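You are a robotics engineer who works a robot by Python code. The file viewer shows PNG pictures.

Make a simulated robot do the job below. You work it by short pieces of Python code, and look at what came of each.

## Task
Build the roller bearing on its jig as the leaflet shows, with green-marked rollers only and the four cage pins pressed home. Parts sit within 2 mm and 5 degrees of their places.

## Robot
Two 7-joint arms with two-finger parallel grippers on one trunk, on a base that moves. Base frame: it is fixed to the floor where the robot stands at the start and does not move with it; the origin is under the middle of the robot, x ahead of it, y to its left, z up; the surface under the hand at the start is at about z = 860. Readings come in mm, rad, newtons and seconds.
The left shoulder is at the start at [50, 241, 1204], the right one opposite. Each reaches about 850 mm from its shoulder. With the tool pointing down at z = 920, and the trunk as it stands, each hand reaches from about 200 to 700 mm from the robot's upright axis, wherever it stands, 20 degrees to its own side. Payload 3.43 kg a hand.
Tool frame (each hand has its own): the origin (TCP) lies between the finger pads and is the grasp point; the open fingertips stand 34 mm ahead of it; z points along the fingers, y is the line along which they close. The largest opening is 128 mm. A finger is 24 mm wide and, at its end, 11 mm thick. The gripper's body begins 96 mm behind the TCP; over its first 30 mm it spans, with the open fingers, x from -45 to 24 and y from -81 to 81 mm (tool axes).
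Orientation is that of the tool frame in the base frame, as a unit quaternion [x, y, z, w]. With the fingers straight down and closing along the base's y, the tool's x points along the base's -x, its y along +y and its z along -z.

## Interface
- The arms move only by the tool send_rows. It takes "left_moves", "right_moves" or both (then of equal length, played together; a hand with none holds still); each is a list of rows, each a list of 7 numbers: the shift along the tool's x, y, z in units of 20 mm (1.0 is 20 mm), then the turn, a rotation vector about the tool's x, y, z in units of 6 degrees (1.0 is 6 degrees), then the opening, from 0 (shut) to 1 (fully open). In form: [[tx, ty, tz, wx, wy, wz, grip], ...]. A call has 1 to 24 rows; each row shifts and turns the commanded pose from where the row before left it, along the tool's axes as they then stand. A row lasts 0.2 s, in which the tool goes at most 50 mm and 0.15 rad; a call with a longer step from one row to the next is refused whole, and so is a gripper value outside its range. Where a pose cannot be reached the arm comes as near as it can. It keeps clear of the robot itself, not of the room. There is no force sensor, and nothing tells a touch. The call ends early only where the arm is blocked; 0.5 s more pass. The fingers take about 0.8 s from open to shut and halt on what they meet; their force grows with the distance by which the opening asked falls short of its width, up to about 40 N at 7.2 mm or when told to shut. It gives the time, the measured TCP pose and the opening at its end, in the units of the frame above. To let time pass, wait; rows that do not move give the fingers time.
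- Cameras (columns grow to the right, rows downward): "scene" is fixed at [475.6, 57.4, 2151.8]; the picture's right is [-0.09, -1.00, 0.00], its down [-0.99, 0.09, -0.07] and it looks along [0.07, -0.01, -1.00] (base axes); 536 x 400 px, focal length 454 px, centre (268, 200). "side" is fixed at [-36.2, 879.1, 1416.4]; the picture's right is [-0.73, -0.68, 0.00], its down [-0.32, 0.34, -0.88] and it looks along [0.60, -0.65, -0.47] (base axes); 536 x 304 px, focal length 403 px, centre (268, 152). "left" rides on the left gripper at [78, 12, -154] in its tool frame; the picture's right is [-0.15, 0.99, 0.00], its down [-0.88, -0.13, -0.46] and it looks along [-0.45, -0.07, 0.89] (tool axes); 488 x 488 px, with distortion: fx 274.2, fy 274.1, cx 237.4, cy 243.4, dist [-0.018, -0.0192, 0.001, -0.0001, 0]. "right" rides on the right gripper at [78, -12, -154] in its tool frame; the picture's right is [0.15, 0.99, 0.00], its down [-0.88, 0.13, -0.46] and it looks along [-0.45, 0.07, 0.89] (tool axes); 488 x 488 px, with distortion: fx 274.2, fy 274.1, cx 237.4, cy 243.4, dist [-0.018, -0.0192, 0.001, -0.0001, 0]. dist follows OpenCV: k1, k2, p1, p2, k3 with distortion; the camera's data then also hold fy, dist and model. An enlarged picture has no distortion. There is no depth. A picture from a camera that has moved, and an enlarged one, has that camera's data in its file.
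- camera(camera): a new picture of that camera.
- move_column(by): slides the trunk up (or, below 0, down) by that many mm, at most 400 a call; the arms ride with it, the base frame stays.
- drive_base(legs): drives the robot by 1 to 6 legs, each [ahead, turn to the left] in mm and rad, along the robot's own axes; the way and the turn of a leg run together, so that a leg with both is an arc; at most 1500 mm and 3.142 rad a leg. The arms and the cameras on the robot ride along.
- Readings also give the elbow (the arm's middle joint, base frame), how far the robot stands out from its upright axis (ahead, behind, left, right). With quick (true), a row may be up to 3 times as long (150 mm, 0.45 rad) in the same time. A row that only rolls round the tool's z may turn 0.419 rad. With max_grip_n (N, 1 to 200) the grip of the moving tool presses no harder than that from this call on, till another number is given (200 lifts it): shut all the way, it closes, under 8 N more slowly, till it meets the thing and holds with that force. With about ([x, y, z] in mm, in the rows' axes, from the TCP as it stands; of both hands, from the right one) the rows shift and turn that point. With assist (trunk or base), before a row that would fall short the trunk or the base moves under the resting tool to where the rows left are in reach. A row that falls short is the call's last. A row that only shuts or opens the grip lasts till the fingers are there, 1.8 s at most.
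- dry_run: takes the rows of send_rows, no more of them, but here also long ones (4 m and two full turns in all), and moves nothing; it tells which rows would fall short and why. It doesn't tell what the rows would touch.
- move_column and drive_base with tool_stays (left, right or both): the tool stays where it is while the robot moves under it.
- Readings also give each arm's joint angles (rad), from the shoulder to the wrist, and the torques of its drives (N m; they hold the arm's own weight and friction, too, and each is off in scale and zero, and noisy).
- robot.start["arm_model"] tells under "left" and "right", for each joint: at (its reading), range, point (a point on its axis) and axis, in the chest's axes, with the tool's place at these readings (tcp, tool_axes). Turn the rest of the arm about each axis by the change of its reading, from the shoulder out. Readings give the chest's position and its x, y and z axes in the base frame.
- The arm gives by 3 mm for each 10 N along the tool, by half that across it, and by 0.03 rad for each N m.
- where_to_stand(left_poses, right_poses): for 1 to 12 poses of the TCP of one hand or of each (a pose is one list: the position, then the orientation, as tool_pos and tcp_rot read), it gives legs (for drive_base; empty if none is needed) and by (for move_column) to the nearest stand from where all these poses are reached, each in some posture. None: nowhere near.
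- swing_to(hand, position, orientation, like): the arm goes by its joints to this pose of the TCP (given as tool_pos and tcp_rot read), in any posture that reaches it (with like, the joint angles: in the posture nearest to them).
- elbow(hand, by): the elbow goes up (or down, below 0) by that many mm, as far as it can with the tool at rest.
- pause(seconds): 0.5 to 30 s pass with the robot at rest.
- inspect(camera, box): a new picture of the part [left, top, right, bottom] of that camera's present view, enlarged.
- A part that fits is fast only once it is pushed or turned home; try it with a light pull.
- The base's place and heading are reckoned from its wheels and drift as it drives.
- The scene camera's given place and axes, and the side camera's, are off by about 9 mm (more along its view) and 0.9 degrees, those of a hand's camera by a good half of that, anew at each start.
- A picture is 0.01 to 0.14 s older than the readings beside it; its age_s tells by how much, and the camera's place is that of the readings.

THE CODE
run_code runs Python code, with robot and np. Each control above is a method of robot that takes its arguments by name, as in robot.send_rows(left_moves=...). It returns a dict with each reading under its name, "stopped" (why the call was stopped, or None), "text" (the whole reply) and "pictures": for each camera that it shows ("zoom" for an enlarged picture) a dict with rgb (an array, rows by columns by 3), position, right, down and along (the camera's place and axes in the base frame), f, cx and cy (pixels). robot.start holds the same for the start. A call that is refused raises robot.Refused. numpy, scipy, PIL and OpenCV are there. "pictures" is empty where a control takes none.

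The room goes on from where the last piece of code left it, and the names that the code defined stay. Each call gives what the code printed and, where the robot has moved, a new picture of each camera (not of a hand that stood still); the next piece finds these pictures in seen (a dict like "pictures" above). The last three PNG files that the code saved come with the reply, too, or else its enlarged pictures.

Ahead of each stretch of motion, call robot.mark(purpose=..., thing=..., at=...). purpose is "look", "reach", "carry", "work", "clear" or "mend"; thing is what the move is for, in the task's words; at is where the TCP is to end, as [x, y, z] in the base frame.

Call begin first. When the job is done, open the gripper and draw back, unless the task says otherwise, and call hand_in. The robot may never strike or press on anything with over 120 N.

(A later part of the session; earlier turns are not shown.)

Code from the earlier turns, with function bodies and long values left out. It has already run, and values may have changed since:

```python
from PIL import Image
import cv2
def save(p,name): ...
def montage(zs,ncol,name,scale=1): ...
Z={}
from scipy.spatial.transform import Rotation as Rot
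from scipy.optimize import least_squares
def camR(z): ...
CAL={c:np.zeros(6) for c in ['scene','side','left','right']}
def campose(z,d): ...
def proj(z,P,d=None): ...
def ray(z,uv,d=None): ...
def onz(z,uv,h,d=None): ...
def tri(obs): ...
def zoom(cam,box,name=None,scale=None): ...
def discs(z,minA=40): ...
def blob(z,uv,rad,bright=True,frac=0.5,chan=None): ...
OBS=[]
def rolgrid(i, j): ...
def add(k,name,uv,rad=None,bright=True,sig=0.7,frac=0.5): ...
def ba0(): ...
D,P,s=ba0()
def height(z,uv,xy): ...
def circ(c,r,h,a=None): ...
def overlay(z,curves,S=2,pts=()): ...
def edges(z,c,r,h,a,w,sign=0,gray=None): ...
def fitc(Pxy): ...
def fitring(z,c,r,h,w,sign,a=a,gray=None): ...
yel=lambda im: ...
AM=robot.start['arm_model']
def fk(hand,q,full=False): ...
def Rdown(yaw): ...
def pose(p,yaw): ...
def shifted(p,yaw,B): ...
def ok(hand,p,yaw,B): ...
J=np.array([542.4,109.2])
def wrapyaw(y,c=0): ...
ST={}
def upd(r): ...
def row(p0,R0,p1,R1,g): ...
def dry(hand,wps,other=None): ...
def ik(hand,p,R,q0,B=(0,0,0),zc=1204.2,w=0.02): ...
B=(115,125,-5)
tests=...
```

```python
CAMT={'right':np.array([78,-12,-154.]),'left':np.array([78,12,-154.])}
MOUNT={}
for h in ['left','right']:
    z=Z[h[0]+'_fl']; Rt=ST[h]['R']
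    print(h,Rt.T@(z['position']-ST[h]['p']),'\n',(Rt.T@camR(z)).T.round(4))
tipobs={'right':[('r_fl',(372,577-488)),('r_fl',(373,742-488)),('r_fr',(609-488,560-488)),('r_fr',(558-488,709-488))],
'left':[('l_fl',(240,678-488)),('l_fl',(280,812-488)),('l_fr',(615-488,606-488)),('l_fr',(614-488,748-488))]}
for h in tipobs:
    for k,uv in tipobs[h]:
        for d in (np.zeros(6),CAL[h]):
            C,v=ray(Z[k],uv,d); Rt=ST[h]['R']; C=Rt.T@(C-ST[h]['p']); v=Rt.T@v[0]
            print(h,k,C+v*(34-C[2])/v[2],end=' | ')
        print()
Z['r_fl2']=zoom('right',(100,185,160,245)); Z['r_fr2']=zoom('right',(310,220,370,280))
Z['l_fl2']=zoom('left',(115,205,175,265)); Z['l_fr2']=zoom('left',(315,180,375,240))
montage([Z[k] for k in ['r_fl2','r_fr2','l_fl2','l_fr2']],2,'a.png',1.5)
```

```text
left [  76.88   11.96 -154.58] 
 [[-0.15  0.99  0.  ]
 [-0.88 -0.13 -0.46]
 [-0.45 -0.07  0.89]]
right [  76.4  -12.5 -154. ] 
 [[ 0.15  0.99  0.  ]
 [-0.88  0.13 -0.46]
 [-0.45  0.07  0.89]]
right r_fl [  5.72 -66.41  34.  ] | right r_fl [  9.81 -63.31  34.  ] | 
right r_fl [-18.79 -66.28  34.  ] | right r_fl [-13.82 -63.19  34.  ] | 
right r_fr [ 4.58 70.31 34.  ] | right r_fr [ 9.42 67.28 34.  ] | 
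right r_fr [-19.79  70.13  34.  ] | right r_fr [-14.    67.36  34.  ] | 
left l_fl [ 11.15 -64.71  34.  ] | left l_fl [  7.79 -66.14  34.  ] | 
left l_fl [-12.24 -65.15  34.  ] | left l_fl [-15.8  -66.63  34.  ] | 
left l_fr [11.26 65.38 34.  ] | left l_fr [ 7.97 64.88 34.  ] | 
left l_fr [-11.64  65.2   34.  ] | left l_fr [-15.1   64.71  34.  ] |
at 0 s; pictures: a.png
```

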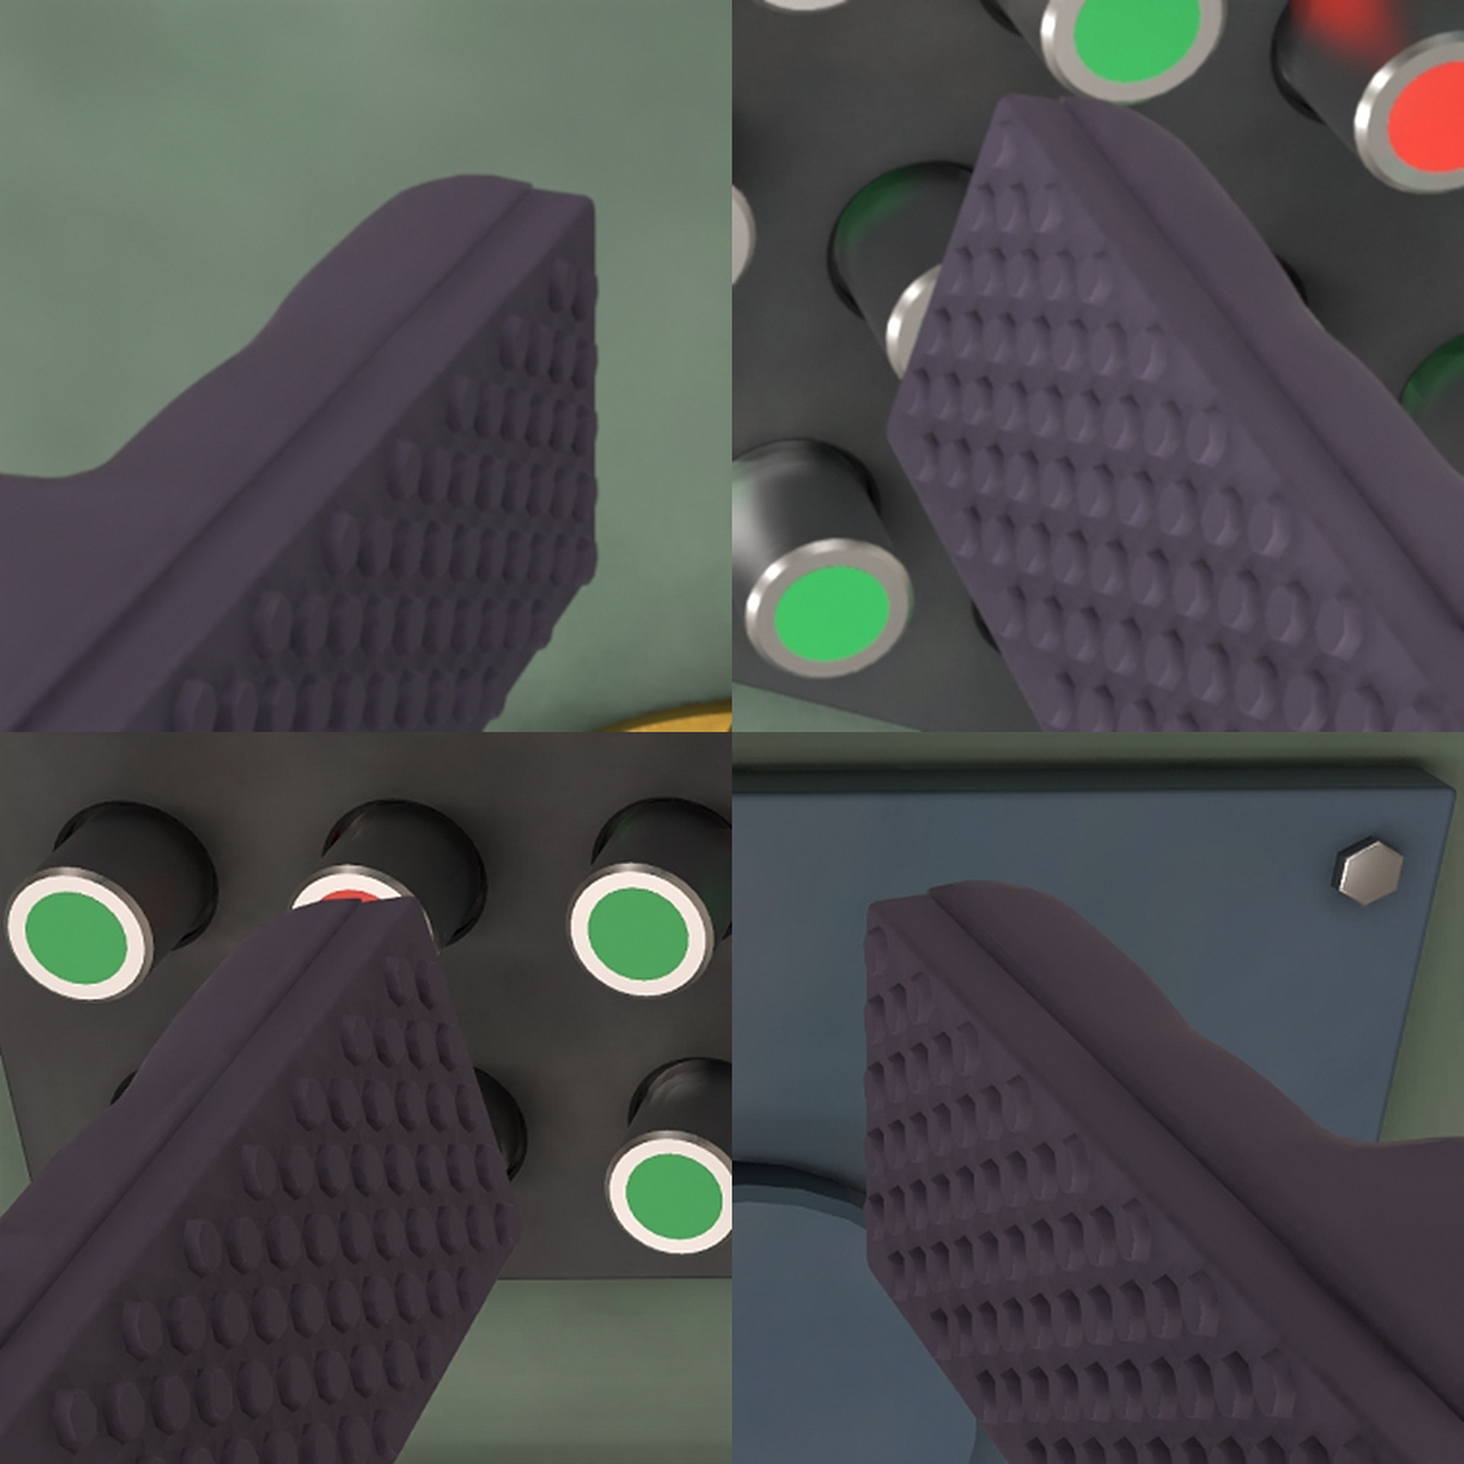

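```python
for k in Z:
    Z[k]['stand']=0
    if Z[k]['cam'] in('left','right'):
        h=Z[k]['cam']; Z[k]['tp']=ST[h]['p'].copy(); Z[k]['tR']=ST[h]['R'].copy(); Z[k]['pid']=(h,0); Z[k]['g']=ST[h]['g']
robot.mark(purpose='reach',thing='cage',at=[611,-338,913])
r=robot.drive_base(legs=[[20,0.87],[132,0],[20,-0.955]]); upd(r); print(r['text'])
```

```text
clock: 6.1
left_tool_pos: [491.5, 93.4, 1195.0]
left_tcp_rot: [0.027, 1.0, 0.0, 0.001]
left_opening: 128.1
left_joint angles: [2.201, 0.188, -1.588, 1.534, 2.187, -1.688, 1.377]
left_joint torques: [9.76, 3.36, 5.0, -5.16, -0.06, -0.08, -0.05]
left_elbow: [434.4, 386.0, 1385.6]
right_tool_pos: [472.7, -204.0, 1117.5]
right_tcp_rot: [0.028, 1.0, 0.0, 0.0]
right_opening: 127.6
right_joint angles: [-0.257, 2.304, 0.426, 2.016, -0.892, 1.349, -2.519]
right_joint torques: [7.78, 5.71, 4.41, -3.86, -0.08, 0.05, -0.03]
right_elbow: [215.1, -349.0, 1405.1]
trunk travel left (down, up): [-375.0, 26.0]
robot x, y, heading: [122.6, 125.0, -0.055]
stands out: [418.0, 280.0, 333.0, 541.0]
chest position: [119.2, 123.5, 1202.5]
chest axes: [[0.9985, -0.0546, 0.0001], [0.0546, 0.9985, -0.0003], [0.0, 0.0003, 1.0]]
at 6 s; pictures: scene, right, left, side
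```

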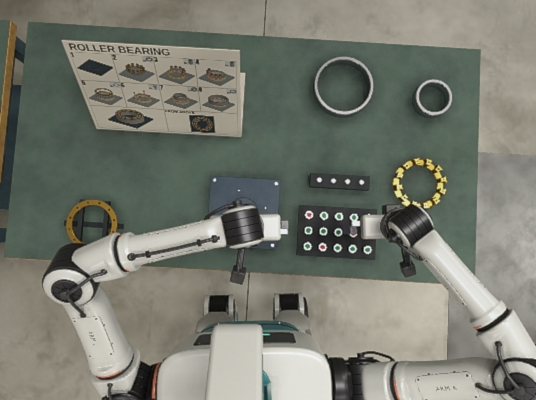

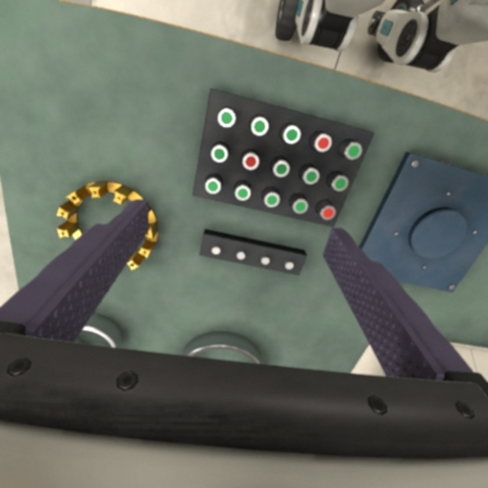

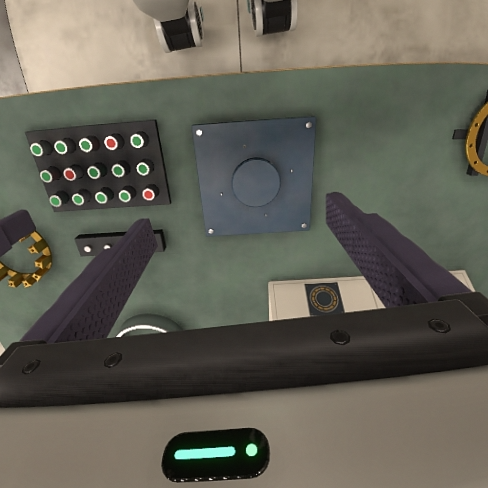

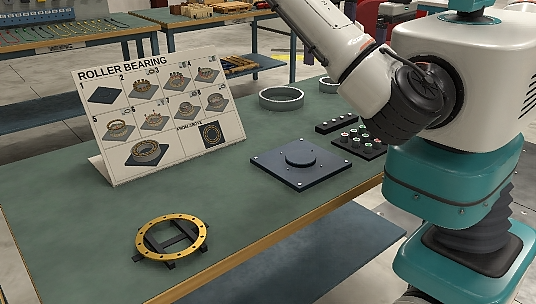

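```python
PID=[0]
def hzoom(h,box):
    z=zoom(h,box); z['stand']=STAND; z['tp']=ST[h]['p'].copy(); z['tR']=ST[h]['R'].copy(); z['pid']=(h,PID[0]); z['g']=ST[h]['g']; return z
STAND=1; PID[0]=1
for k,b in {'tray':(190,85,380,275),'jig':(358,150,488,290),'cage':(50,170,165,285)}.items(): Z['r1_'+k]=hzoom('right',b)
for k,b in {'tray':(20,110,180,270),'jig':(185,108,322,245),'cover':(408,95,488,185)}.items(): Z['l1_'+k]=hzoom('left',b)
ims=[overlay(Z[k],[],1,pts=list(P.values())) for k in ['r1_tray','r1_jig','r1_cage','l1_tray','l1_jig','l1_cover']]
montage(ims,3,'a.png',1.1)
for h in ['left','right']:
    z=Z[h[0]+'1_tray']; Rt=ST[h]['R']
    print(h,Rt.T@(z['position']-ST[h]['p']))
```

```text
left [  76.74   11.87 -154.85]
right [  76.08  -11.47 -153.1 ]
at 6 s; pictures: a.png
```

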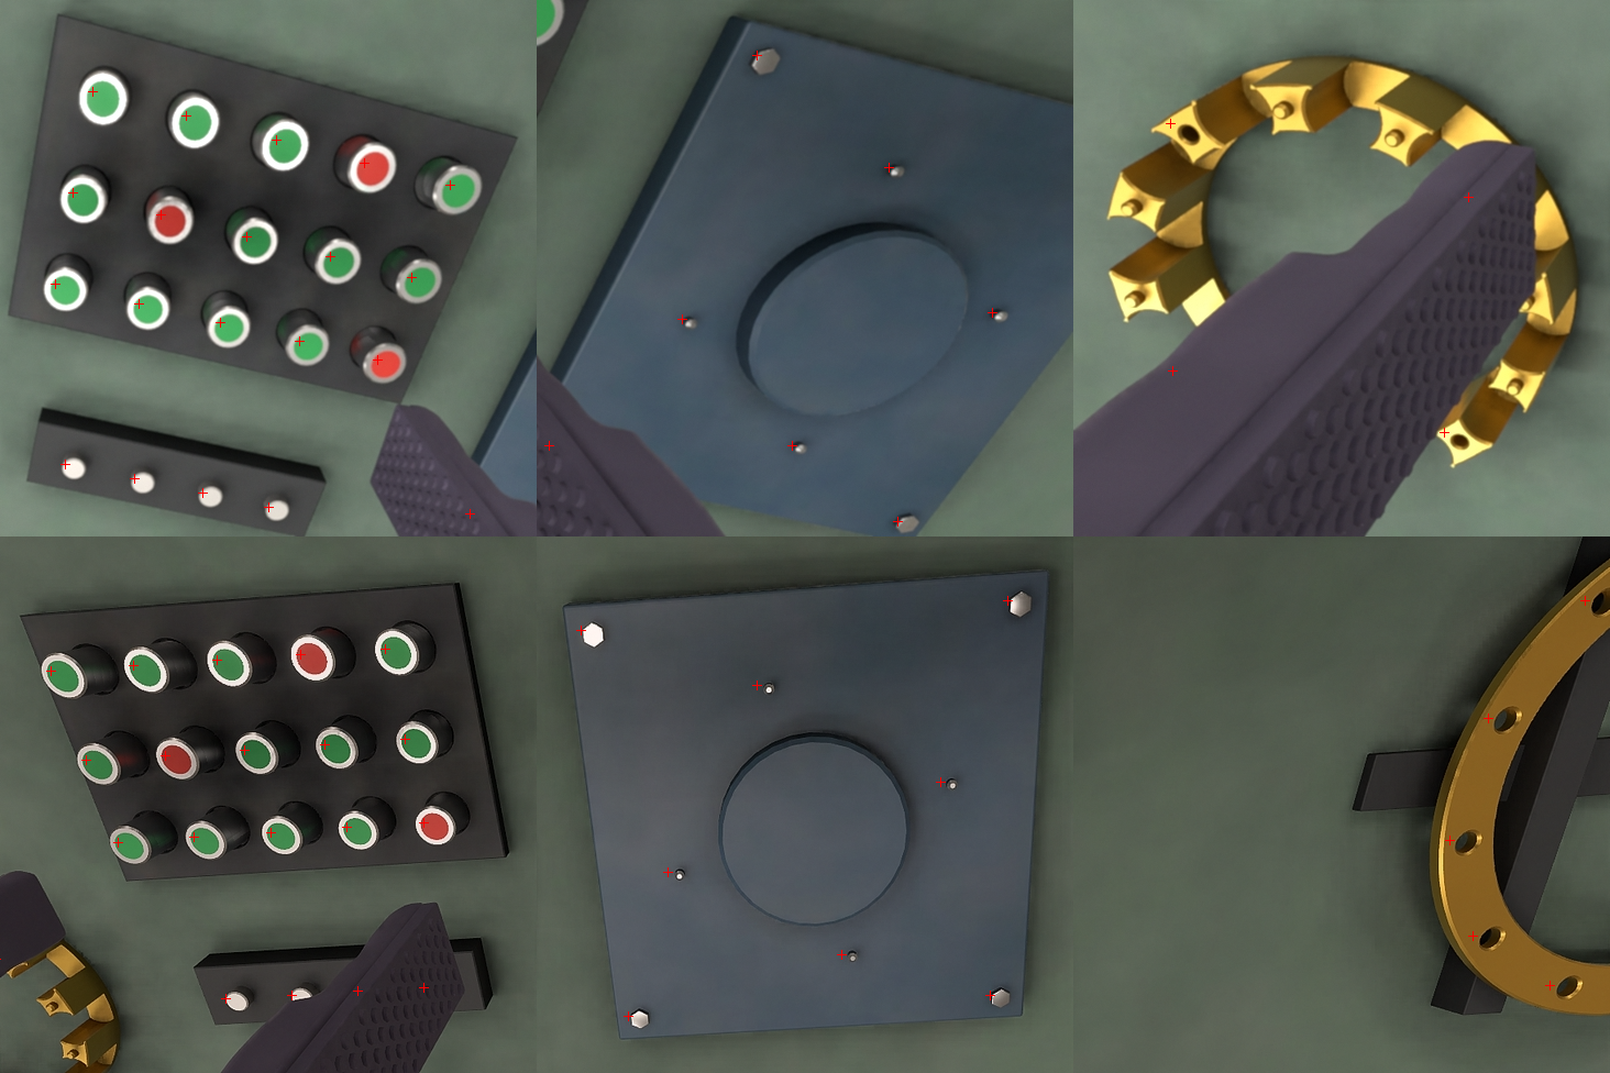

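```python
POSE={}   # pid -> (C,R) camera pose in the working frame
def pid_of(z): return z.get('pid',(z['cam'],))
_campose0=campose
def campose(z,d=None):
    pid=pid_of(z)
    if pid in POSE: return POSE[pid]
    if z['cam'] in('left','right') and z['cam'] in XH:
        p,R=toolnom(z); p,R=toW(z['stand'],p,R); x=XH[z['cam']]; return p+R@x[0],R@x[1]
    return _campose0(z,CAL[z['cam']])
XH={}
MN={}
for h in['left','right']:
    s=1 if h=='left' else -1
    Rm=Rot.from_matrix([Z[k]['tR'].T@camR(Z[k]) for k in (h[0]+'_tray',h[0]+'1_tray')]).mean().as_matrix()
    MN[h]=(np.array([76.6,12*s,-154.2]),Rm)
def toolnom(z):
    m,Rm=MN[z['cam']]; R=camR(z)@Rm.T; p=z['position']-R@m
    return (p+z['tp'])/2,R
WS={0:np.zeros(4),1:np.zeros(4)}
def toW(st,p,R,W=None):
    w=(W or WS)[st]; Rz=Rot.from_euler('z',w[3]).as_matrix(); c=np.array([500,0,0.])
    return Rz@(p-c)+c+w[:3],Rz@R
def autoobs(z,names,tol=14,verbose=False):
    out=[]; ds=[d for d in discs(z,150) if d[3]>.992]
    for n in names:
        uv=proj(z,P[n])[0]; C,R=campose(z); dep=(P[n]-C)@R[:,2]; s=z['f']/dep
        H,W=z['rgb'].shape[:2]
        if dep<0 or not(8*s<uv[0]<W-8*s and 8*s<uv[1]<H-8*s): continue
        if n.startswith('rol'):
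            if not ds: continue
            d=min(ds,key=lambda d:np.hypot(*(d[1]-uv)))
            if np.hypot(*(d[1]-uv))<tol*s:
                # perspective-correct centre
                out.append((z,n,disc_centre(z,d[1],P[n][2]),0.3))
    return out
def disc_centre(z,uv,h):
    im=z['rgb'].astype(float); R,G,B=im[...,0],im[...,1],im[...,2]
    m=((G>1.5*R)&(G>1.25*B)&(G>100))|((R>1.8*G)&(R>1.8*B)&(R>140))
    n,lab=cv2.connectedComponents(m.astype(np.uint8)); mm=(lab==lab[int(uv[1]),int(uv[0])]).astype(np.uint8)
    if lab[int(uv[1]),int(uv[0])]==0: return uv
    ys,xs=np.nonzero(mm); q=np.c_[xs,ys]+.5; Pw=onz(z,q,h); C,Rr=campose(z); w=((Pw-C)@Rr[:,2])**3
    return proj(z,(Pw*w[:,None]).sum(0)/w.sum())[0]
ROL=[n for n in P if n.startswith('rol')]
for k in['r1_tray','l1_tray']: OBS+=autoobs(Z[k],ROL)
def addm(k,ix,d,rad=None,sig=1,**kw):
    for n,uv in d.items(): add(k,n,np.array(uv)/1.1-[488*(ix%3),488*(ix//3)],rad,sig=sig,**kw)
addm('r1_tray',0,dict(pin3=(73,468),pin2=(142,482),pin1=(210,496),pin0=(277,510)),16,.5,frac=.7)
addm('r1_jig',1,dict(bNR=(765,61)),18,1.5,frac=.3); addm('r1_jig',1,dict(dN=(897,171),dR=(691,323),dF=(800,448),dL=(1001,316)),None,1.5)
addm('r1_cage',2,dict(cNR=(1188.5,134),cFL=(1460,441.5)),None,1.5)
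addm('l1_tray',3,dict(pin3=(237,1001)),14,.7,frac=.7)
addm('l1_jig',4,dict(bNR=(593,635),bNL=(1020,604),bFR=(639,1019),bFL=(1001,998)),15,.8,frac=.3)
addm('l1_jig',4,dict(dN=(769,689),dL=(952.5,784.5),dF=(852.5,957),dR=(679.5,875)),None,.8)
addm('l1_cover',5,dict(v4=(1506.5,719.5),v3=(1467.5,841.5),v2=(1491,937),v1=(1568,986.5)),None,2)
# fingertip corners (x sign, y sign)
TIP=[]
for h,lst in {'right':[('r_fl2',(595,198),1,-1),('r_fl2',(594,578),-1,-1),('r_fr2',(1001-732,97),1,1),('r_fr2',(887-732,432),-1,1)],
 'left':[('l_fl2',(416,897-732),1,-1),('l_fl2',(520,1240-732),-1,-1),('l_fr2',(869-732,904-732),1,1),('l_fr2',(868-732,1260-732),-1,1)]}.items():
    for k,uv,sx,sy in lst: TIP.append((h,Z[k],np.array(uv)/1.5,sx,sy,{'left':128.1,'right':127.6}[h]))
FG=np.array([11.6,.8,34.])
def ba(verbose=True):
    global FG
    names=sorted({o[1] for o in OBS}); ni={n:i for i,n in enumerate(names)}
    zs={pid_of(o[0]):o[0] for o in OBS}; pids=list(zs); pi={p:i for i,p in enumerate(pids)}
    C0=[campose(zs[p]) for p in pids]; Cc=np.array([c[0] for c in C0]); Rc=np.array([c[1] for c in C0])
    oi=np.array([ni[o[1]] for o in OBS]); op=np.array([pi[pid_of(o[0])] for o in OBS]); uv=np.array([o[2] for o in OBS]); sg=np.array([o[3] for o in OBS])
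    F=np.array([[o[0]['f'],o[0]['cx'],o[0]['cy']] for o in OBS]); hs=['left','right']; sts=[s for s in WS if s!=1]
    X0={h:XH.get(h,MN[h]) for h in hs}; nom={p:(toolnom(zs[p]) if p[0] in hs else (np.array(zs[p]['position']),camR(zs[p]))) for p in pids}
    Pn=np.array([P[n] for n in names]); nP=len(names); nC=len(pids)
    grp=[[ni[n] for n in names if n.startswith(pre)] for pre in ['rol','pin','b','d','c','v','k']]; grp=[g for g in grp if len(g)>1]
    def un(x):
        Pp=Pn+x[:3*nP].reshape(-1,3); y=x[3*nP:3*nP+6*nC].reshape(-1,6); C=Cc+y[:,:3]; R=Rc@Rot.from_rotvec(y[:,3:]/300).as_matrix()
        o=3*nP+6*nC; X={h:(X0[h][0]+x[o+6*i:o+6*i+3],X0[h][1]@Rot.from_rotvec(x[o+6*i+3:o+6*i+6]/300).as_matrix()) for i,h in enumerate(hs)}; o+=12
        W={1:np.zeros(4)}
        for s in sts: W[s]=WS[s]+x[o:o+4]*[1,1,1,1/300]; o+=4
        return Pp,C,R,X,W,FG+x[o:o+3]
    def f(x):
        Pp,C,R,X,W,fg=un(x); q=np.einsum('ni,nij->nj',Pp[oi]-C[op],R[op])
        r=[((F[:,:1]*q[:,:2]/q[:,2:]+F[:,1:]-uv)/sg[:,None]).ravel()]
        for p in pids:
            i=pi[p]; pn,Rn=toW(zs[p].get('stand',0) if p[0] in hs else 0,*nom[p],W)
            if p[0] in hs:
                Rt=R[i]@X[p[0]][1].T; pt=C[i]-Rt@X[p[0]][0]; r+=[(pt-pn)/.6,Rot.from_matrix(Rt@Rn.T).as_rotvec()/.002]
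            else: r+=[(Rn.T@(C[i]-pn))/[5,5,9],Rot.from_matrix(R[i]@Rn.T).as_rotvec()/.009]
        for h in hs: r+=[MN[h][1].T@(X[h][0]-MN[h][0])/[3,3,5],Rot.from_matrix(X[h][1]@MN[h][1].T).as_rotvec()/.006]
        for s in sts: r+=[W[s]/[15,15,.3,.03]]
        for h,z,u,sx,sy,g in TIP:
            q=(np.array([sx*fg[0],sy*(g/2+fg[1]),fg[2]])-X[h][0])@X[h][1]; r+=[(z['f']*q[:2]/q[2]+[z['cx'],z['cy']]-u)/2.]
        r+=[(fg-[11.7,.6,34])/[.4,.6,.7]]
        for g in grp: r+=[(Pp[g,2]-Pp[g,2].mean())/.08]
        return np.concatenate(r)
    s=least_squares(f,np.zeros(3*nP+6*nC+12+4*len(sts)+3),loss='soft_l1',max_nfev=25)
    Pp,C,R,X,W,FG=un(s.x); XH.update(X); WS.update(W)
    for n in names: P[n]=Pp[ni[n]]
    for p in pids: POSE[p]=(C[pi[p]],R[pi[p]])
    res=s.fun[:2*len(OBS)].reshape(-1,2)
    if verbose:
        print('rms',np.sqrt((res**2).mean()).round(2),[(pid_of(OBS[i][0]),OBS[i][1],res[i]) for i in range(len(OBS)) if np.abs(res[i]).max()>3])
        for h in hs: print(h,XH[h][0],np.degrees(Rot.from_matrix(MN[h][1].T@XH[h][1]).as_rotvec()))
        print('W',{s:WS[s]*[1,1,1,57.3] for s in WS},'FG',FG)
        for p in pids:
            if p[0] in hs:
                pt,Rt=toolof(p); pn,Rn=toW(zs[p]['stand'],*nom[p]); print(p,'tool',pt,'minus reading',pt-pn,np.degrees(Rot.from_matrix(Rt@Rn.T).as_rotvec()))
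def toolof(pid):
    C,R=POSE[pid]; X=XH[pid[0]]; Rt=R@X[1].T; return C-Rt@X[0],Rt
def summary():
    m=lambda ks:np.mean([P[k] for k in ks],0); ang=lambda a,b:np.degrees(np.arctan2(*(P[a]-P[b])[1::-1]))
    print('jig',m(['dF','dN','dL','dR']),ang('dF','dN'),ang('dL','dR')-90,np.linalg.norm(P['dF']-P['dN'])/2,'bolts',m(['bFL','bFR','bNL','bNR']),ang('bFL','bNL')+15)
    print('cage',m(['cFL','cNR','cNL','cFR']),ang('cFL','cNR'),ang('cNL','cFR')-90,np.linalg.norm(P['cFL']-P['cNR'])/2)
    print('cover',m(['v%d'%i for i in range(12)]),ang('v0','v6'),'rol00',P['rol00'],'pin0',P['pin0'])
import time; t=time.time(); ba(); summary(); print(time.time()-t)
```

```text
rms 0.3 []
left [  77.51   12.1  -155.08] [-0.17 -0.16 -0.02]
right [  81.84  -13.47 -144.43] [-0.71 -0.16 -0.29]
W {0: array([1.79, 3.81, 0.06, 0.13]), 1: array([0., 0., 0., 0.])} FG [11.7   0.97 33.57]
('left', 0) tool [ 374.21   -5.86 1195.25] minus reading [ 0.72 -0.67  0.13] [-0.06 -0.01  0.01]
('right', 0) tool [ 372.91 -301.93 1116.71] minus reading [-0.63  0.47  0.06] [-0.04 -0.05  0.05]
('right', 1) tool [ 472.91 -203.42 1116.82] minus reading [-0.09  0.26 -0.14] [ 0.03 -0.    0.  ]
('left', 1) tool [ 491.39   92.06 1195.39] minus reading [ 0.08 -1.39  0.13] [-0.03 -0.02 -0.  ]
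jig [542.13 112.83 879.76] 7.198928719614849 7.167417734881738 63.61430209564864 bolts [542.36 112.57 879.15] 7.297096466306492
cage [ 585.83 -393.72  896.12] 35.292121804811316 35.19995548765996 63.6386353106984
cover [540.48 539.76 881.4 ] 7.19251995828138 rol00 [434.52 -59.18 896.4 ] pin0 [ 617.62 -108.42  890.94]
7.922042369842529
at 6 s; pictures: none, as the robot has not moved
```

```python
CMD={h:list(toolof((h,1)))+[128.] for h in['left','right']}
LOG=[]
def yawof(R): return np.degrees(np.arctan2(-R[0,1],R[1,1]))
def plan(hand,wps,Tw=0.5):
    """wps: (p, yaw|R|None, opening mm|None, speed mm/s)"""
    p,R,g=CMD[hand]; T=[0.];Ps=[p];Rs=[R];Gs=[g]
    for w in wps:
        p1=Ps[-1] if w[0] is None else np.array(w[0],float)
        R1=Rs[-1] if w[1] is None else (Rdown(w[1]) if np.ndim(w[1])==0 else w[1]); g1=Gs[-1] if w[2] is None else w[2]
        ang=np.linalg.norm(Rot.from_matrix(Rs[-1].T@R1).as_rotvec())
        T.append(T[-1]+max(np.linalg.norm(p1-Ps[-1])/w[3],ang/0.70,abs(g1-Gs[-1])/140,0.02)); Ps.append(p1);Rs.append(R1);Gs.append(g1)
    V=[np.zeros(3)]
    for a,b in zip(Rs[:-1],Rs[1:]): V.append(V[-1]+Rot.from_matrix(b@a.T).as_rotvec())
    n=int(np.ceil((T[-1]+Tw)/0.2-1e-6)); tt=np.arange(1,n+1)*(T[-1]+Tw)/n; out=[]
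    from scipy.spatial.transform import Slerp
    sl=Slerp(T,Rot.from_matrix(Rs)); A=np.c_[np.array(Ps),Gs]
    for t in tt:
        u=np.clip(t-np.linspace(0,Tw,21),0,T[-1]); a=np.array([np.interp(u,T,A[:,k]).mean() for k in range(4)])
        out.append((a[:3],sl(u).mean().as_matrix(),a[3]))
    out[-1]=(Ps[-1],Rs[-1],Gs[-1]); return out
def torows(hand,pl):
    p,R,g=CMD[hand]; rows=[]
    for p1,R1,g1 in pl: rows.append(row(p,R,p1,R1,float(np.clip(g1/128,0,1)))); p,R=p1,R1
    return rows
def status(h):
    s=ST[h]; e=Rot.from_matrix(s['R']@CMD[h][1].T).as_rotvec()
    print(h,'read',s['p'],'cmd',CMD[h][0],'diff',s['p']-CMD[h][0],'rot',np.degrees(e),'open',s['g'],'q',s['q'],'t',ST['clock'])
def play(pls,check=True,**kw):
    n=max(len(v) for v in pls.values())
    pls={h:v+[v[-1]]*(n-len(v)) for h,v in pls.items()}
    rows={h:torows(h,v) for h,v in pls.items()}
    for i in range(0,n,24):
        ch={h+'_moves':rows[h][i:i+24] for h in rows}
        if check:
            t=robot.dry_run(**ch)['text']
            if 'short' in t: raise RuntimeError(t)
        r=robot.send_rows(**ch,**kw); upd(r); PID[0]+=1
        for h in rows: CMD[h]=list(pls[h][min(i+24,n)-1]); LOG.append((h,PID[0],CMD[h][0].copy(),CMD[h][1].copy(),dict(ST[h])))
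        if r['stopped']: 
            print('STOPPED',r['stopped'],r['text']); raise RuntimeError('stopped')
    for h in rows: status(h)
    return r
def go(hand,*wps,Tw=0.5,check=True,**kw): return play({hand:plan(hand,wps,Tw)},check,**kw)
def grip(hand,g,**kw):
    r=robot.send_rows(**{hand+'_moves':[[0,0,0,0,0,0,g/128]]},**kw); upd(r); PID[0]+=1; CMD[hand][2]=g; status(hand)
    if r['stopped']: print('STOPPED',r['stopped'])
    return r
def U(t): return np.array([np.cos(np.radians(t)),np.sin(np.radians(t)),0.])
robot.mark(purpose='reach',thing='cage cover',at=[520,500,1170])
go('left',([520,500,1170],3,None,230))
cage=np.mean([P[k] for k in ['cFL','cNR','cNL','cFR']],0); gp=cage+63.6*U(65.25); print(gp)
robot.mark(purpose='reach',thing='cage',at=[gp[0],gp[1],911])
tgt=np.array([gp[0]-15,gp[1]+5,1030]); ps=pose(tgt,-24.75)
r=robot.swing_to(hand='right',position=ps[:3],orientation=ps[3:],like=[2.05,1.0,-2.1,1.3,-1.3,1.4,-2.4]); upd(r); PID[0]+=1
CMD['right']=[tgt,Rdown(-24.75),128.]; print(r['text']); status('right')
```

```text
left read [ 520.2  504.9 1169.4] cmd [ 520.  500. 1170.] diff [ 0.2  4.9 -0.6] rot [-0.12  0.23 -0.14] open 128.1 q [ 2.21  1.26 -1.69  1.76  1.88 -2.02  0.67] t 8.9
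[ 612.46 -335.96  896.12]
clock: 13.7
left_tool_pos: [520.7, 504.5, 1169.2]
left_tcp_rot: [-0.025, 1.0, -0.001, 0.001]
left_opening: 128.1
left_joint angles: [2.232, 1.257, -1.705, 1.763, 1.881, -2.011, 0.668]
left_joint torques: [6.57, -3.81, 5.32, -3.26, -0.06, -0.18, -0.01]
left_elbow: [292.6, 643.9, 1270.7]
right_tool_pos: [596.1, -332.1, 1030.4]
right_tcp_rot: [0.214, 0.977, 0.0, 0.001]
right_opening: 127.6
right_joint angles: [2.03, 1.033, -2.049, 1.4, -1.333, 1.534, -2.457]
right_joint torques: [13.02, -3.62, 5.83, -1.29, -0.16, 0.08, 0.03]
right_elbow: [301.9, -384.7, 1272.7]
trunk travel left (down, up): [-375.0, 26.0]
robot x, y, heading: [122.7, 125.0, -0.057]
stands out: [550.0, 280.0, 592.0, 564.0]
chest position: [119.3, 123.4, 1202.1]
chest axes: [[0.9985, -0.055, 0.0], [0.055, 0.9985, -0.0001], [0.0, 0.0001, 1.0]]
right read [ 596.1 -332.1 1030.4] cmd [ 597.46 -330.96 1030.  ] diff [-1.36 -1.14  0.4 ] rot [-0.02 -0.11  0.04] open 127.6 q [ 2.03  1.03 -2.05  1.4  -1.33  1.53 -2.46] t 13.7
at 14 s; pictures: scene, right, left, side
```

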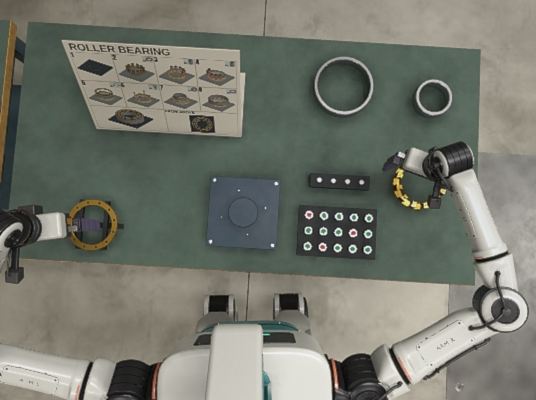

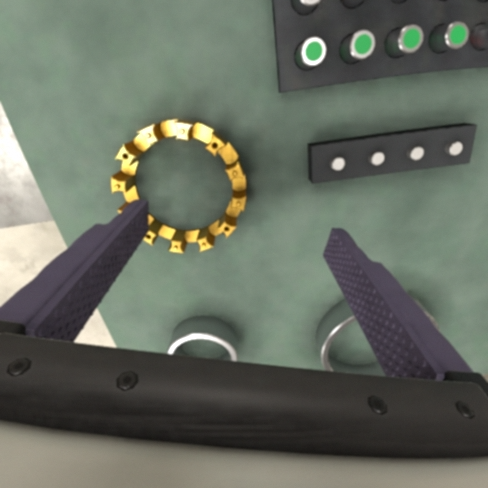

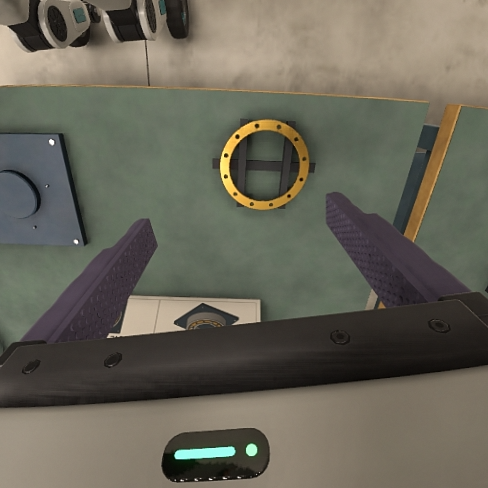

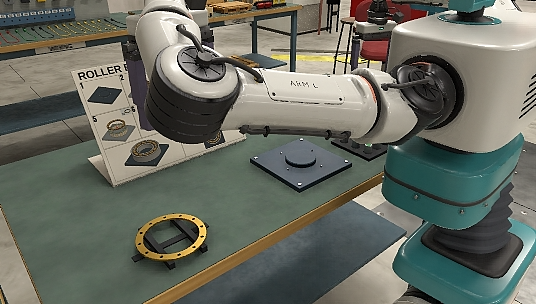

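```python
for k,b in {'cage':(105,112,255,262),'tray':(290,0,488,198),'inner':(155,295,255,395)}.items(): Z['r2_'+k]=hzoom('right',b)
for k,b in {'cover':(208,110,320,222),'jig':(0,125,125,250)}.items(): Z['l2_'+k]=hzoom('left',b)
ks=['r2_cage','r2_tray','r2_inner','l2_cover','l2_jig']
montage([overlay(Z[k],[],1,pts=list(P.values())) for k in ks],3,'a.png',1.1)
Image.fromarray(Z['r2_cage']['rgb']).resize((1464,1464),Image.LANCZOS).save('b.png')
```

```text
at 14 s; pictures: a.png, b.png
```

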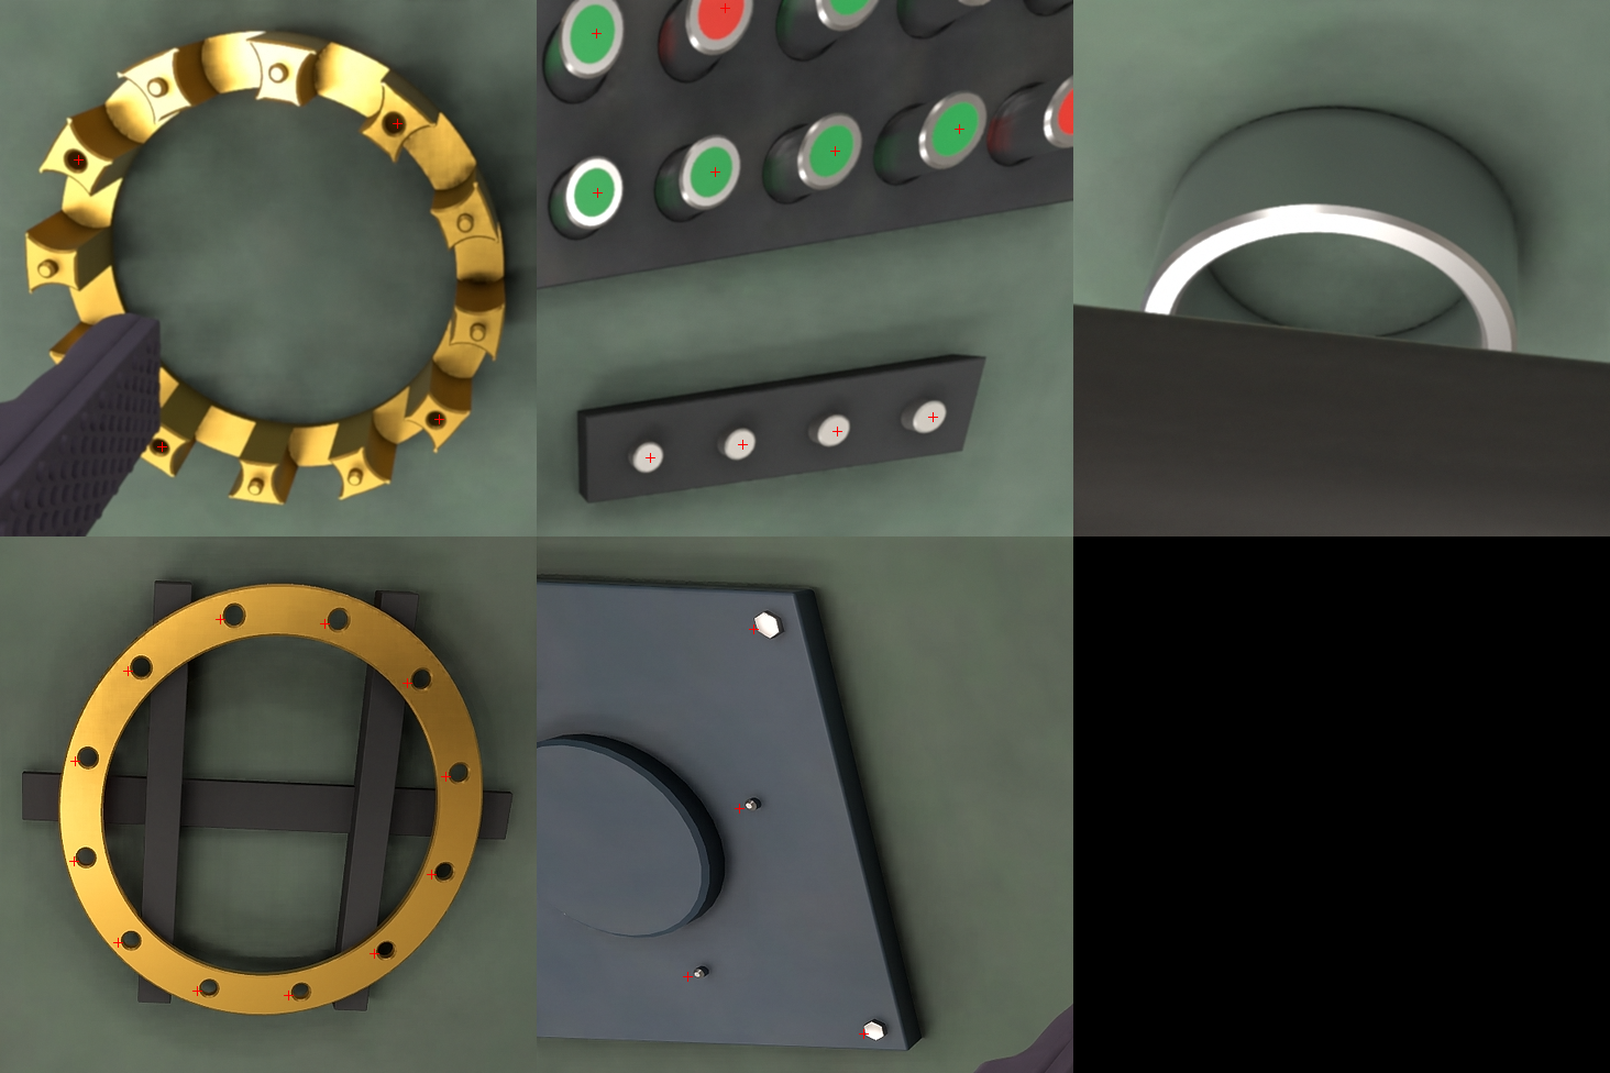

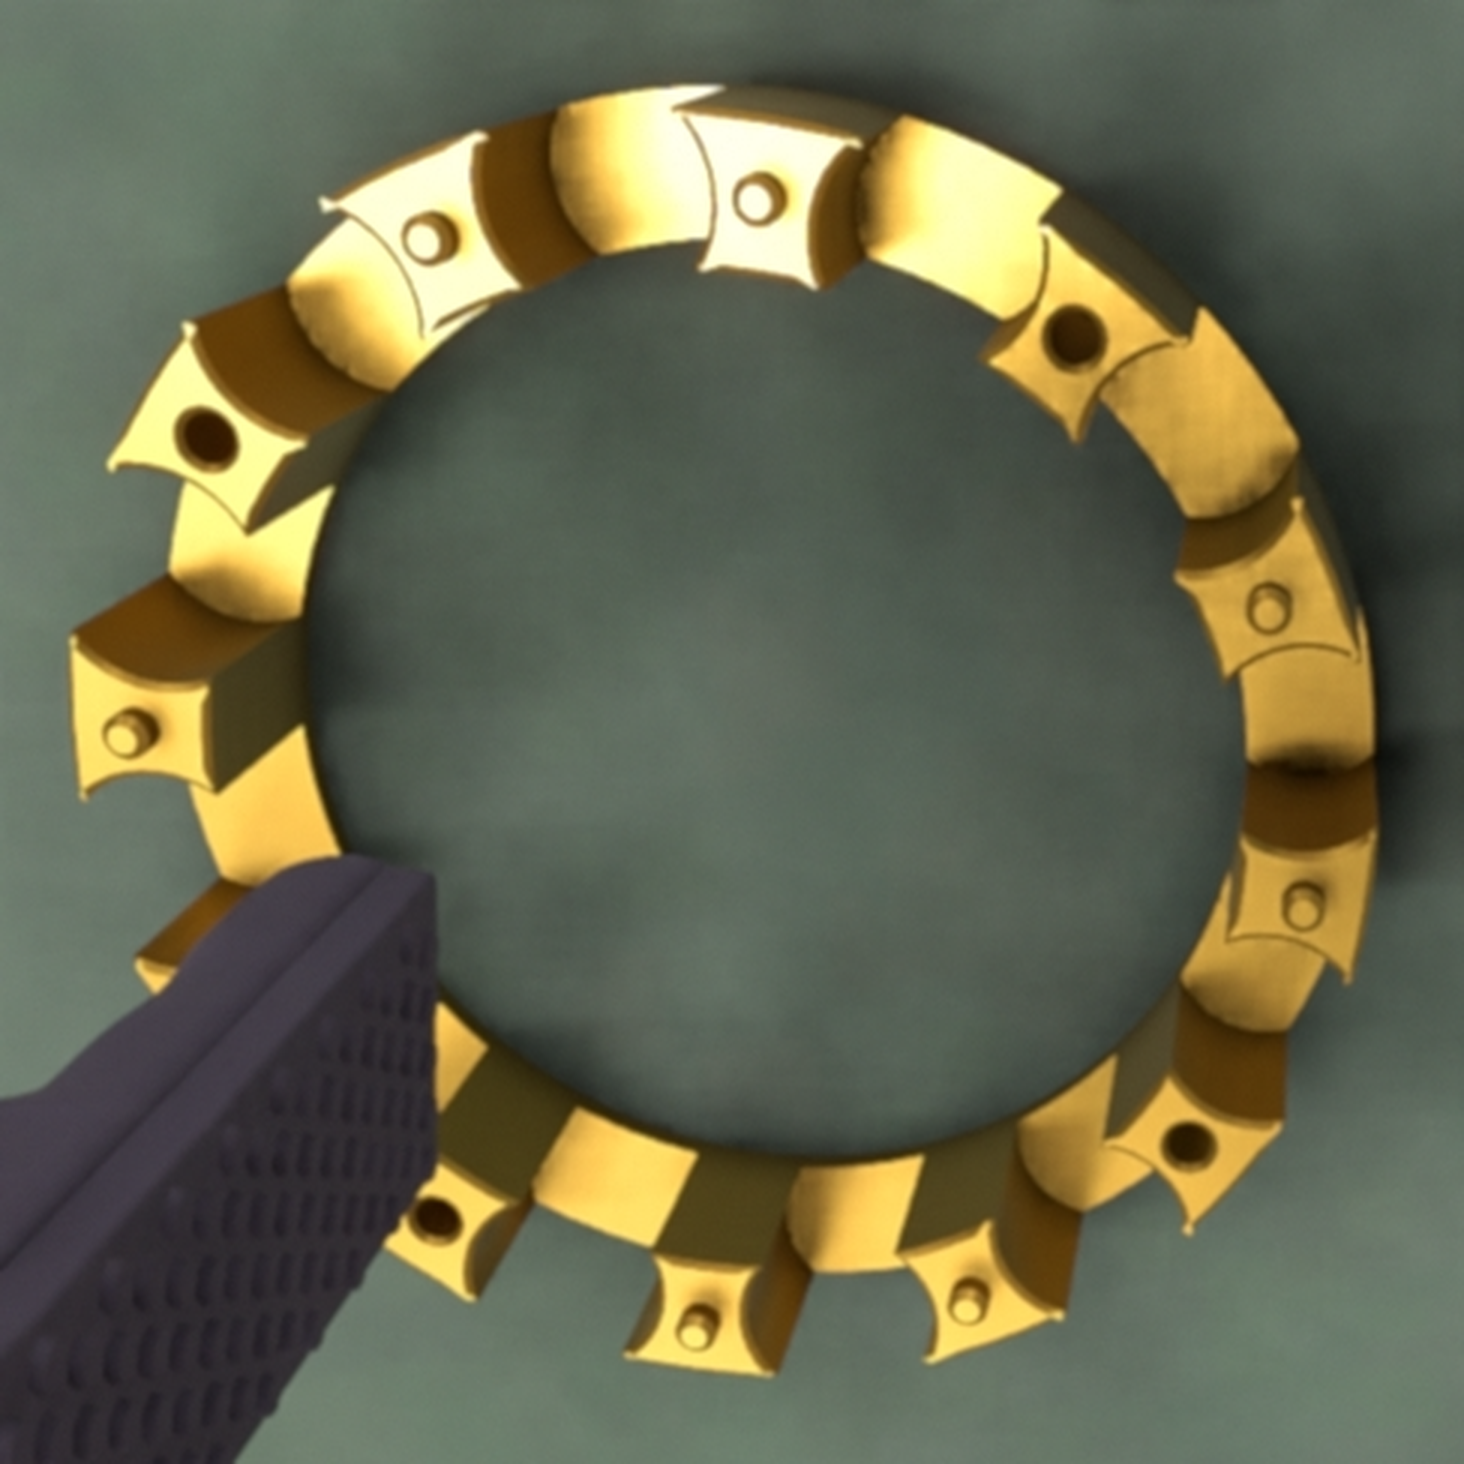

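```python
OBS+=autoobs(Z['r2_tray'],ROL)
addm('r2_tray',1,dict(pin3=(647,457),pin2=(739,444),pin1=(833,430),pin0=(929,417)),20,.5,frac=.75)
for n,uv in dict(cNR=(207,438),cNL=(1074,337),cFL=(1188,1146),cFR=(436,1219)).items(): add('r2_cage',n,np.array(uv)/3,sig=.6)
addm('l2_cover',3,dict(v5=(233.5,614.5),v6=(338,619),v7=(421.5,679),v8=(459,772.5),v9=(444.5,871),v10=(385.5,949.5),v11=(301,992),v0=(208.5,987.5),v1=(131,940),v2=(86,857.5),v3=(88,758),v4=(141,666.5)),None,.8)
for o in OBS[-12:]: print(o[1],o[2]-proj(o[0],P[o[1]])[0])
```

```text
v5 [ 96.08 -51.76]
v6 [107.19  -0.86]
v7 [87.9  49.92]
v8 [46.67 80.79]
v9 [-1.76 85.69]
v10 [-42.22  67.78]
v11 [-66.47  34.52]
v0 [-72.9   -7.31]
v1 [-60.28 -47.24]
v2 [-29.78 -78.45]
v3 [ 12.92 -93.93]
v4 [ 59.62 -86.43]
at 14 s; pictures: none, as the robot has not moved
```

```python
for i in range(len(OBS)-12,len(OBS)):
    z,n,uv,s=OBS[i]; n2=min(['v%d'%j for j in range(12)],key=lambda m:np.linalg.norm(proj(z,P[m])[0]-uv)); OBS[i]=(z,n2,uv,s)
addm('l2_jig',4,dict(bNL=(767,624),bFL=(874,1030)),20,1,frac=.3)
addm('l2_jig',4,dict(dL=(749.5,804.5),dF=(699,972.5)),None,1.2)
import inspect as _i
SIGP=[1.5,.003]
def ba(verbose=True):
    global FG
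    names=sorted({o[1] for o in OBS}); ni={n:i for i,n in enumerate(names)}
    zs={pid_of(o[0]):o[0] for o in OBS}; pids=list(zs); pi={p:i for i,p in enumerate(pids)}
    C0=[campose(zs[p]) for p in pids]; Cc=np.array([c[0] for c in C0]); Rc=np.array([c[1] for c in C0])
    oi=np.array([ni[o[1]] for o in OBS]); op=np.array([pi[pid_of(o[0])] for o in OBS]); uv=np.array([o[2] for o in OBS]); sg=np.array([o[3] for o in OBS])
    F=np.array([[o[0]['f'],o[0]['cx'],o[0]['cy']] for o in OBS]); hs=['left','right']; sts=[s for s in WS if s!=1]
    X0={h:XH.get(h,MN[h]) for h in hs}; nom={p:(toolnom(zs[p]) if p[0] in hs else (np.array(zs[p]['position']),camR(zs[p]))) for p in pids}
    Pn=np.array([P[n] for n in names]); nP=len(names); nC=len(pids)
    grp=[[ni[n] for n in names if n.startswith(pre)] for pre in ['rol','pin','b','d','c','v','k']]; grp=[g for g in grp if len(g)>1]
    ish=np.array([p[0] in hs for p in pids]); hi=np.array([hs.index(p[0]) if p[0] in hs else 0 for p in pids])
    stl=[zs[p].get('stand',0) if p[0] in hs else 0 for p in pids]; NP=np.array([nom[p][0] for p in pids]); NR=np.array([nom[p][1] for p in pids])
    def rv(M): return np.stack([M[...,2,1]-M[...,1,2],M[...,0,2]-M[...,2,0],M[...,1,0]-M[...,0,1]],-1)/2
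    def un(x):
        Pp=Pn+x[:3*nP].reshape(-1,3); y=x[3*nP:3*nP+6*nC].reshape(-1,6); C=Cc+y[:,:3]; R=Rc@Rot.from_rotvec(y[:,3:]/300).as_matrix()
        o=3*nP+6*nC; X={h:(X0[h][0]+x[o+6*i:o+6*i+3],X0[h][1]@cv2.Rodrigues(x[o+6*i+3:o+6*i+6]/300)[0]) for i,h in enumerate(hs)}; o+=12
        W={1:np.zeros(4)}
        for s in sts: W[s]=WS[s]+x[o:o+4]*[1,1,1,1/300]; o+=4
        return Pp,C,R,X,W,FG+x[o:o+3]
    def f(x):
        Pp,C,R,X,W,fg=un(x); q=np.einsum('ni,nij->nj',Pp[oi]-C[op],R[op])
        r=[((F[:,:1]*q[:,:2]/q[:,2:]+F[:,1:]-uv)/sg[:,None]).ravel()]
        w=np.array([W[s] for s in stl]); Rz=Rot.from_rotvec(w[:,3:]*[0,0,1]).as_matrix(); c=np.array([500,0,0.])
        pn=np.einsum('nij,nj->ni',Rz,NP-c)+c+w[:,:3]; Rn=Rz@NR
        XR=np.array([X[h][1] for h in hs])[hi]; XP=np.array([X[h][0] for h in hs])[hi]
        Rt=R@XR.transpose(0,2,1); pt=C-np.einsum('nij,nj->ni',Rt,XP)
        r+=[((pt-pn)[ish]/SIGP[0]).ravel(),(rv(Rt@Rn.transpose(0,2,1))[ish]/SIGP[1]).ravel()]
        r+=[(np.einsum('nji,nj->ni',Rn,C-pn)[~ish]/[5,5,9]).ravel(),(rv(R@Rn.transpose(0,2,1))[~ish]/.009).ravel()]
        for h in hs: r+=[MN[h][1].T@(X[h][0]-MN[h][0])/[3,3,5],rv(X[h][1]@MN[h][1].T)/.006]
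        for s in sts: r+=[W[s]/[15,15,.3,.03]]
        for h,z,u,sx,sy,g in TIP:
            q=(np.array([sx*fg[0],sy*(g/2+fg[1]),fg[2]])-X[h][0])@X[h][1]; r+=[(z['f']*q[:2]/q[2]+[z['cx'],z['cy']]-u)/2.]
        r+=[(fg-[11.7,.6,34])/[.4,.6,.7]]
        for g in grp: r+=[(Pp[g,2]-Pp[g,2].mean())/.08]
        return np.concatenate(r)
    s=least_squares(f,np.zeros(3*nP+6*nC+12+4*len(sts)+3),loss='soft_l1',f_scale=2,max_nfev=15)
    Pp,C,R,X,W,FG=un(s.x); XH.update(X); WS.update(W)
    for n in names: P[n]=Pp[ni[n]]
    for p in pids: POSE[p]=(C[pi[p]],R[pi[p]])
    res=s.fun[:2*len(OBS)].reshape(-1,2)
    if verbose:
        print('rms',np.sqrt((res**2).mean()).round(2),[(pid_of(OBS[i][0]),OBS[i][1],res[i]) for i in range(len(OBS)) if np.abs(res[i]).max()>3])
        for h in hs: print(h,XH[h][0],np.degrees(Rot.from_matrix(MN[h][1].T@XH[h][1]).as_rotvec()))
        print('W',{s:WS[s]*[1,1,1,57.3] for s in WS},'FG',FG)
        for p in pids:
            if p[0] in hs:
                pt,Rt=toolof(p); pn,Rn=toW(zs[p]['stand'],*nom[p]); print(p,'tool',pt,'minus reading',pt-pn,np.degrees(Rot.from_matrix(Rt@Rn.T).as_rotvec()))
t=time.time(); ba(); summary(); print(time.time()-t)
for h in['left','right']:
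    T,RT=fk(h,ST[h]['q']); Rb=Rot.from_euler('z',-.055).as_matrix(); print(h,'fk',Rb@T+ST['chest position'],ST[h]['p'])
```

```text
rms 0.3 []
left [  77.17   12.06 -154.21] [-0.13 -0.16  0.02]
right [  81.39  -13.37 -143.61] [-0.65 -0.17 -0.25]
W {0: array([0.73, 3.87, 0.01, 0.16]), 1: array([0., 0., 0., 0.])} FG [11.71  0.76 33.84]
('left', 0) tool [ 373.4    -5.27 1195.32] minus reading [ 0.97 -0.05  0.26] [-0.03 -0.02  0.01]
('right', 0) tool [ 371.72 -302.34 1116.15] minus reading [-0.94  0.08 -0.44] [-0.05 -0.13  0.04]
('right', 1) tool [ 472.23 -203.5  1116.28] minus reading [-0.77  0.18 -0.69] [ 0.03 -0.06  0.03]
('left', 1) tool [ 491.17   93.11 1195.48] minus reading [-0.14 -0.33  0.22] [-0.   -0.01  0.02]
('right', 3) tool [ 597.03 -330.75 1029.95] minus reading [ 0.23  0.81 -0.43] [-0.05  0.02  0.  ]
('left', 3) tool [ 521.08  502.94 1169.96] minus reading [ 0.66 -0.69  0.71] [-0.11 -0.02  0.02]
jig [542.44 114.11 876.79] 7.213989135220766 7.183889906770403 63.8810053195961 bolts [542.73 113.89 876.09] 7.277933230114335
cage [ 586.25 -394.53  893.11] 35.18211753742445 35.243017550837095 63.87633236052782
cover [540.81 543.05 878.59] 7.202134449556434 rol00 [434.36 -58.63 893.49] pin0 [ 618.23 -108.09  887.95]
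1.8682239055633545
left fk [ 520.73  504.53 1168.32] [ 520.7  504.5 1169.2]
right fk [ 597.59 -329.7  1029.26] [ 596.1 -332.1 1030.4]
at 14 s; pictures: none, as the robot has not moved
```

```python
SIGP=[.7,.002]
ba(False); summary()
TZ=P['cFL'][2]-33.0; print('table',TZ)
cage=np.mean([P[k] for k in ['cFL','cNR','cNL','cFR']],0); gp=cage+63.7*U(65.2)
robot.mark(purpose='reach',thing='cage',at=[gp[0],gp[1],TZ+49])
go('right',([gp[0],gp[1],TZ+100],-24.8,34,120),([gp[0],gp[1],TZ+49],None,None,80))
Z['r3_a']=hzoom('right',(60,110,300,350)); Z['r3_b']=hzoom('right',(300,60,488,248)); Z['r3_c']=hzoom('right',(185,165,295,275))
montage([overlay(Z[k],[],1,pts=list(P.values())) for k in ['r3_a','r3_b','r3_c']],3,'a.png',1.1)
```

```text
jig [542.44 114.17 876.73] 7.222156481156204 7.203969383382756 63.93841658583104 bolts [542.73 113.95 876.03] 7.285052456121892
cage [ 586.43 -394.97  893.18] 35.19365288694772 35.25337241856208 63.94557486472505
cover [540.71 543.43 878.42] 7.216944194054908 rol00 [434.3  -58.72 893.51] pin0 [ 618.36 -108.21  887.99]
table 860.1757569249152
right read [ 613.8 -336.9  910.2] cmd [ 613.15 -337.15  909.18] diff [0.65 0.25 1.02] rot [0.   0.   0.09] open 34.1 q [ 1.75  0.98 -2.07  1.31 -1.38  1.26 -2.49] t 16.4
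at 16 s; pictures: scene, right, side, a.png
```

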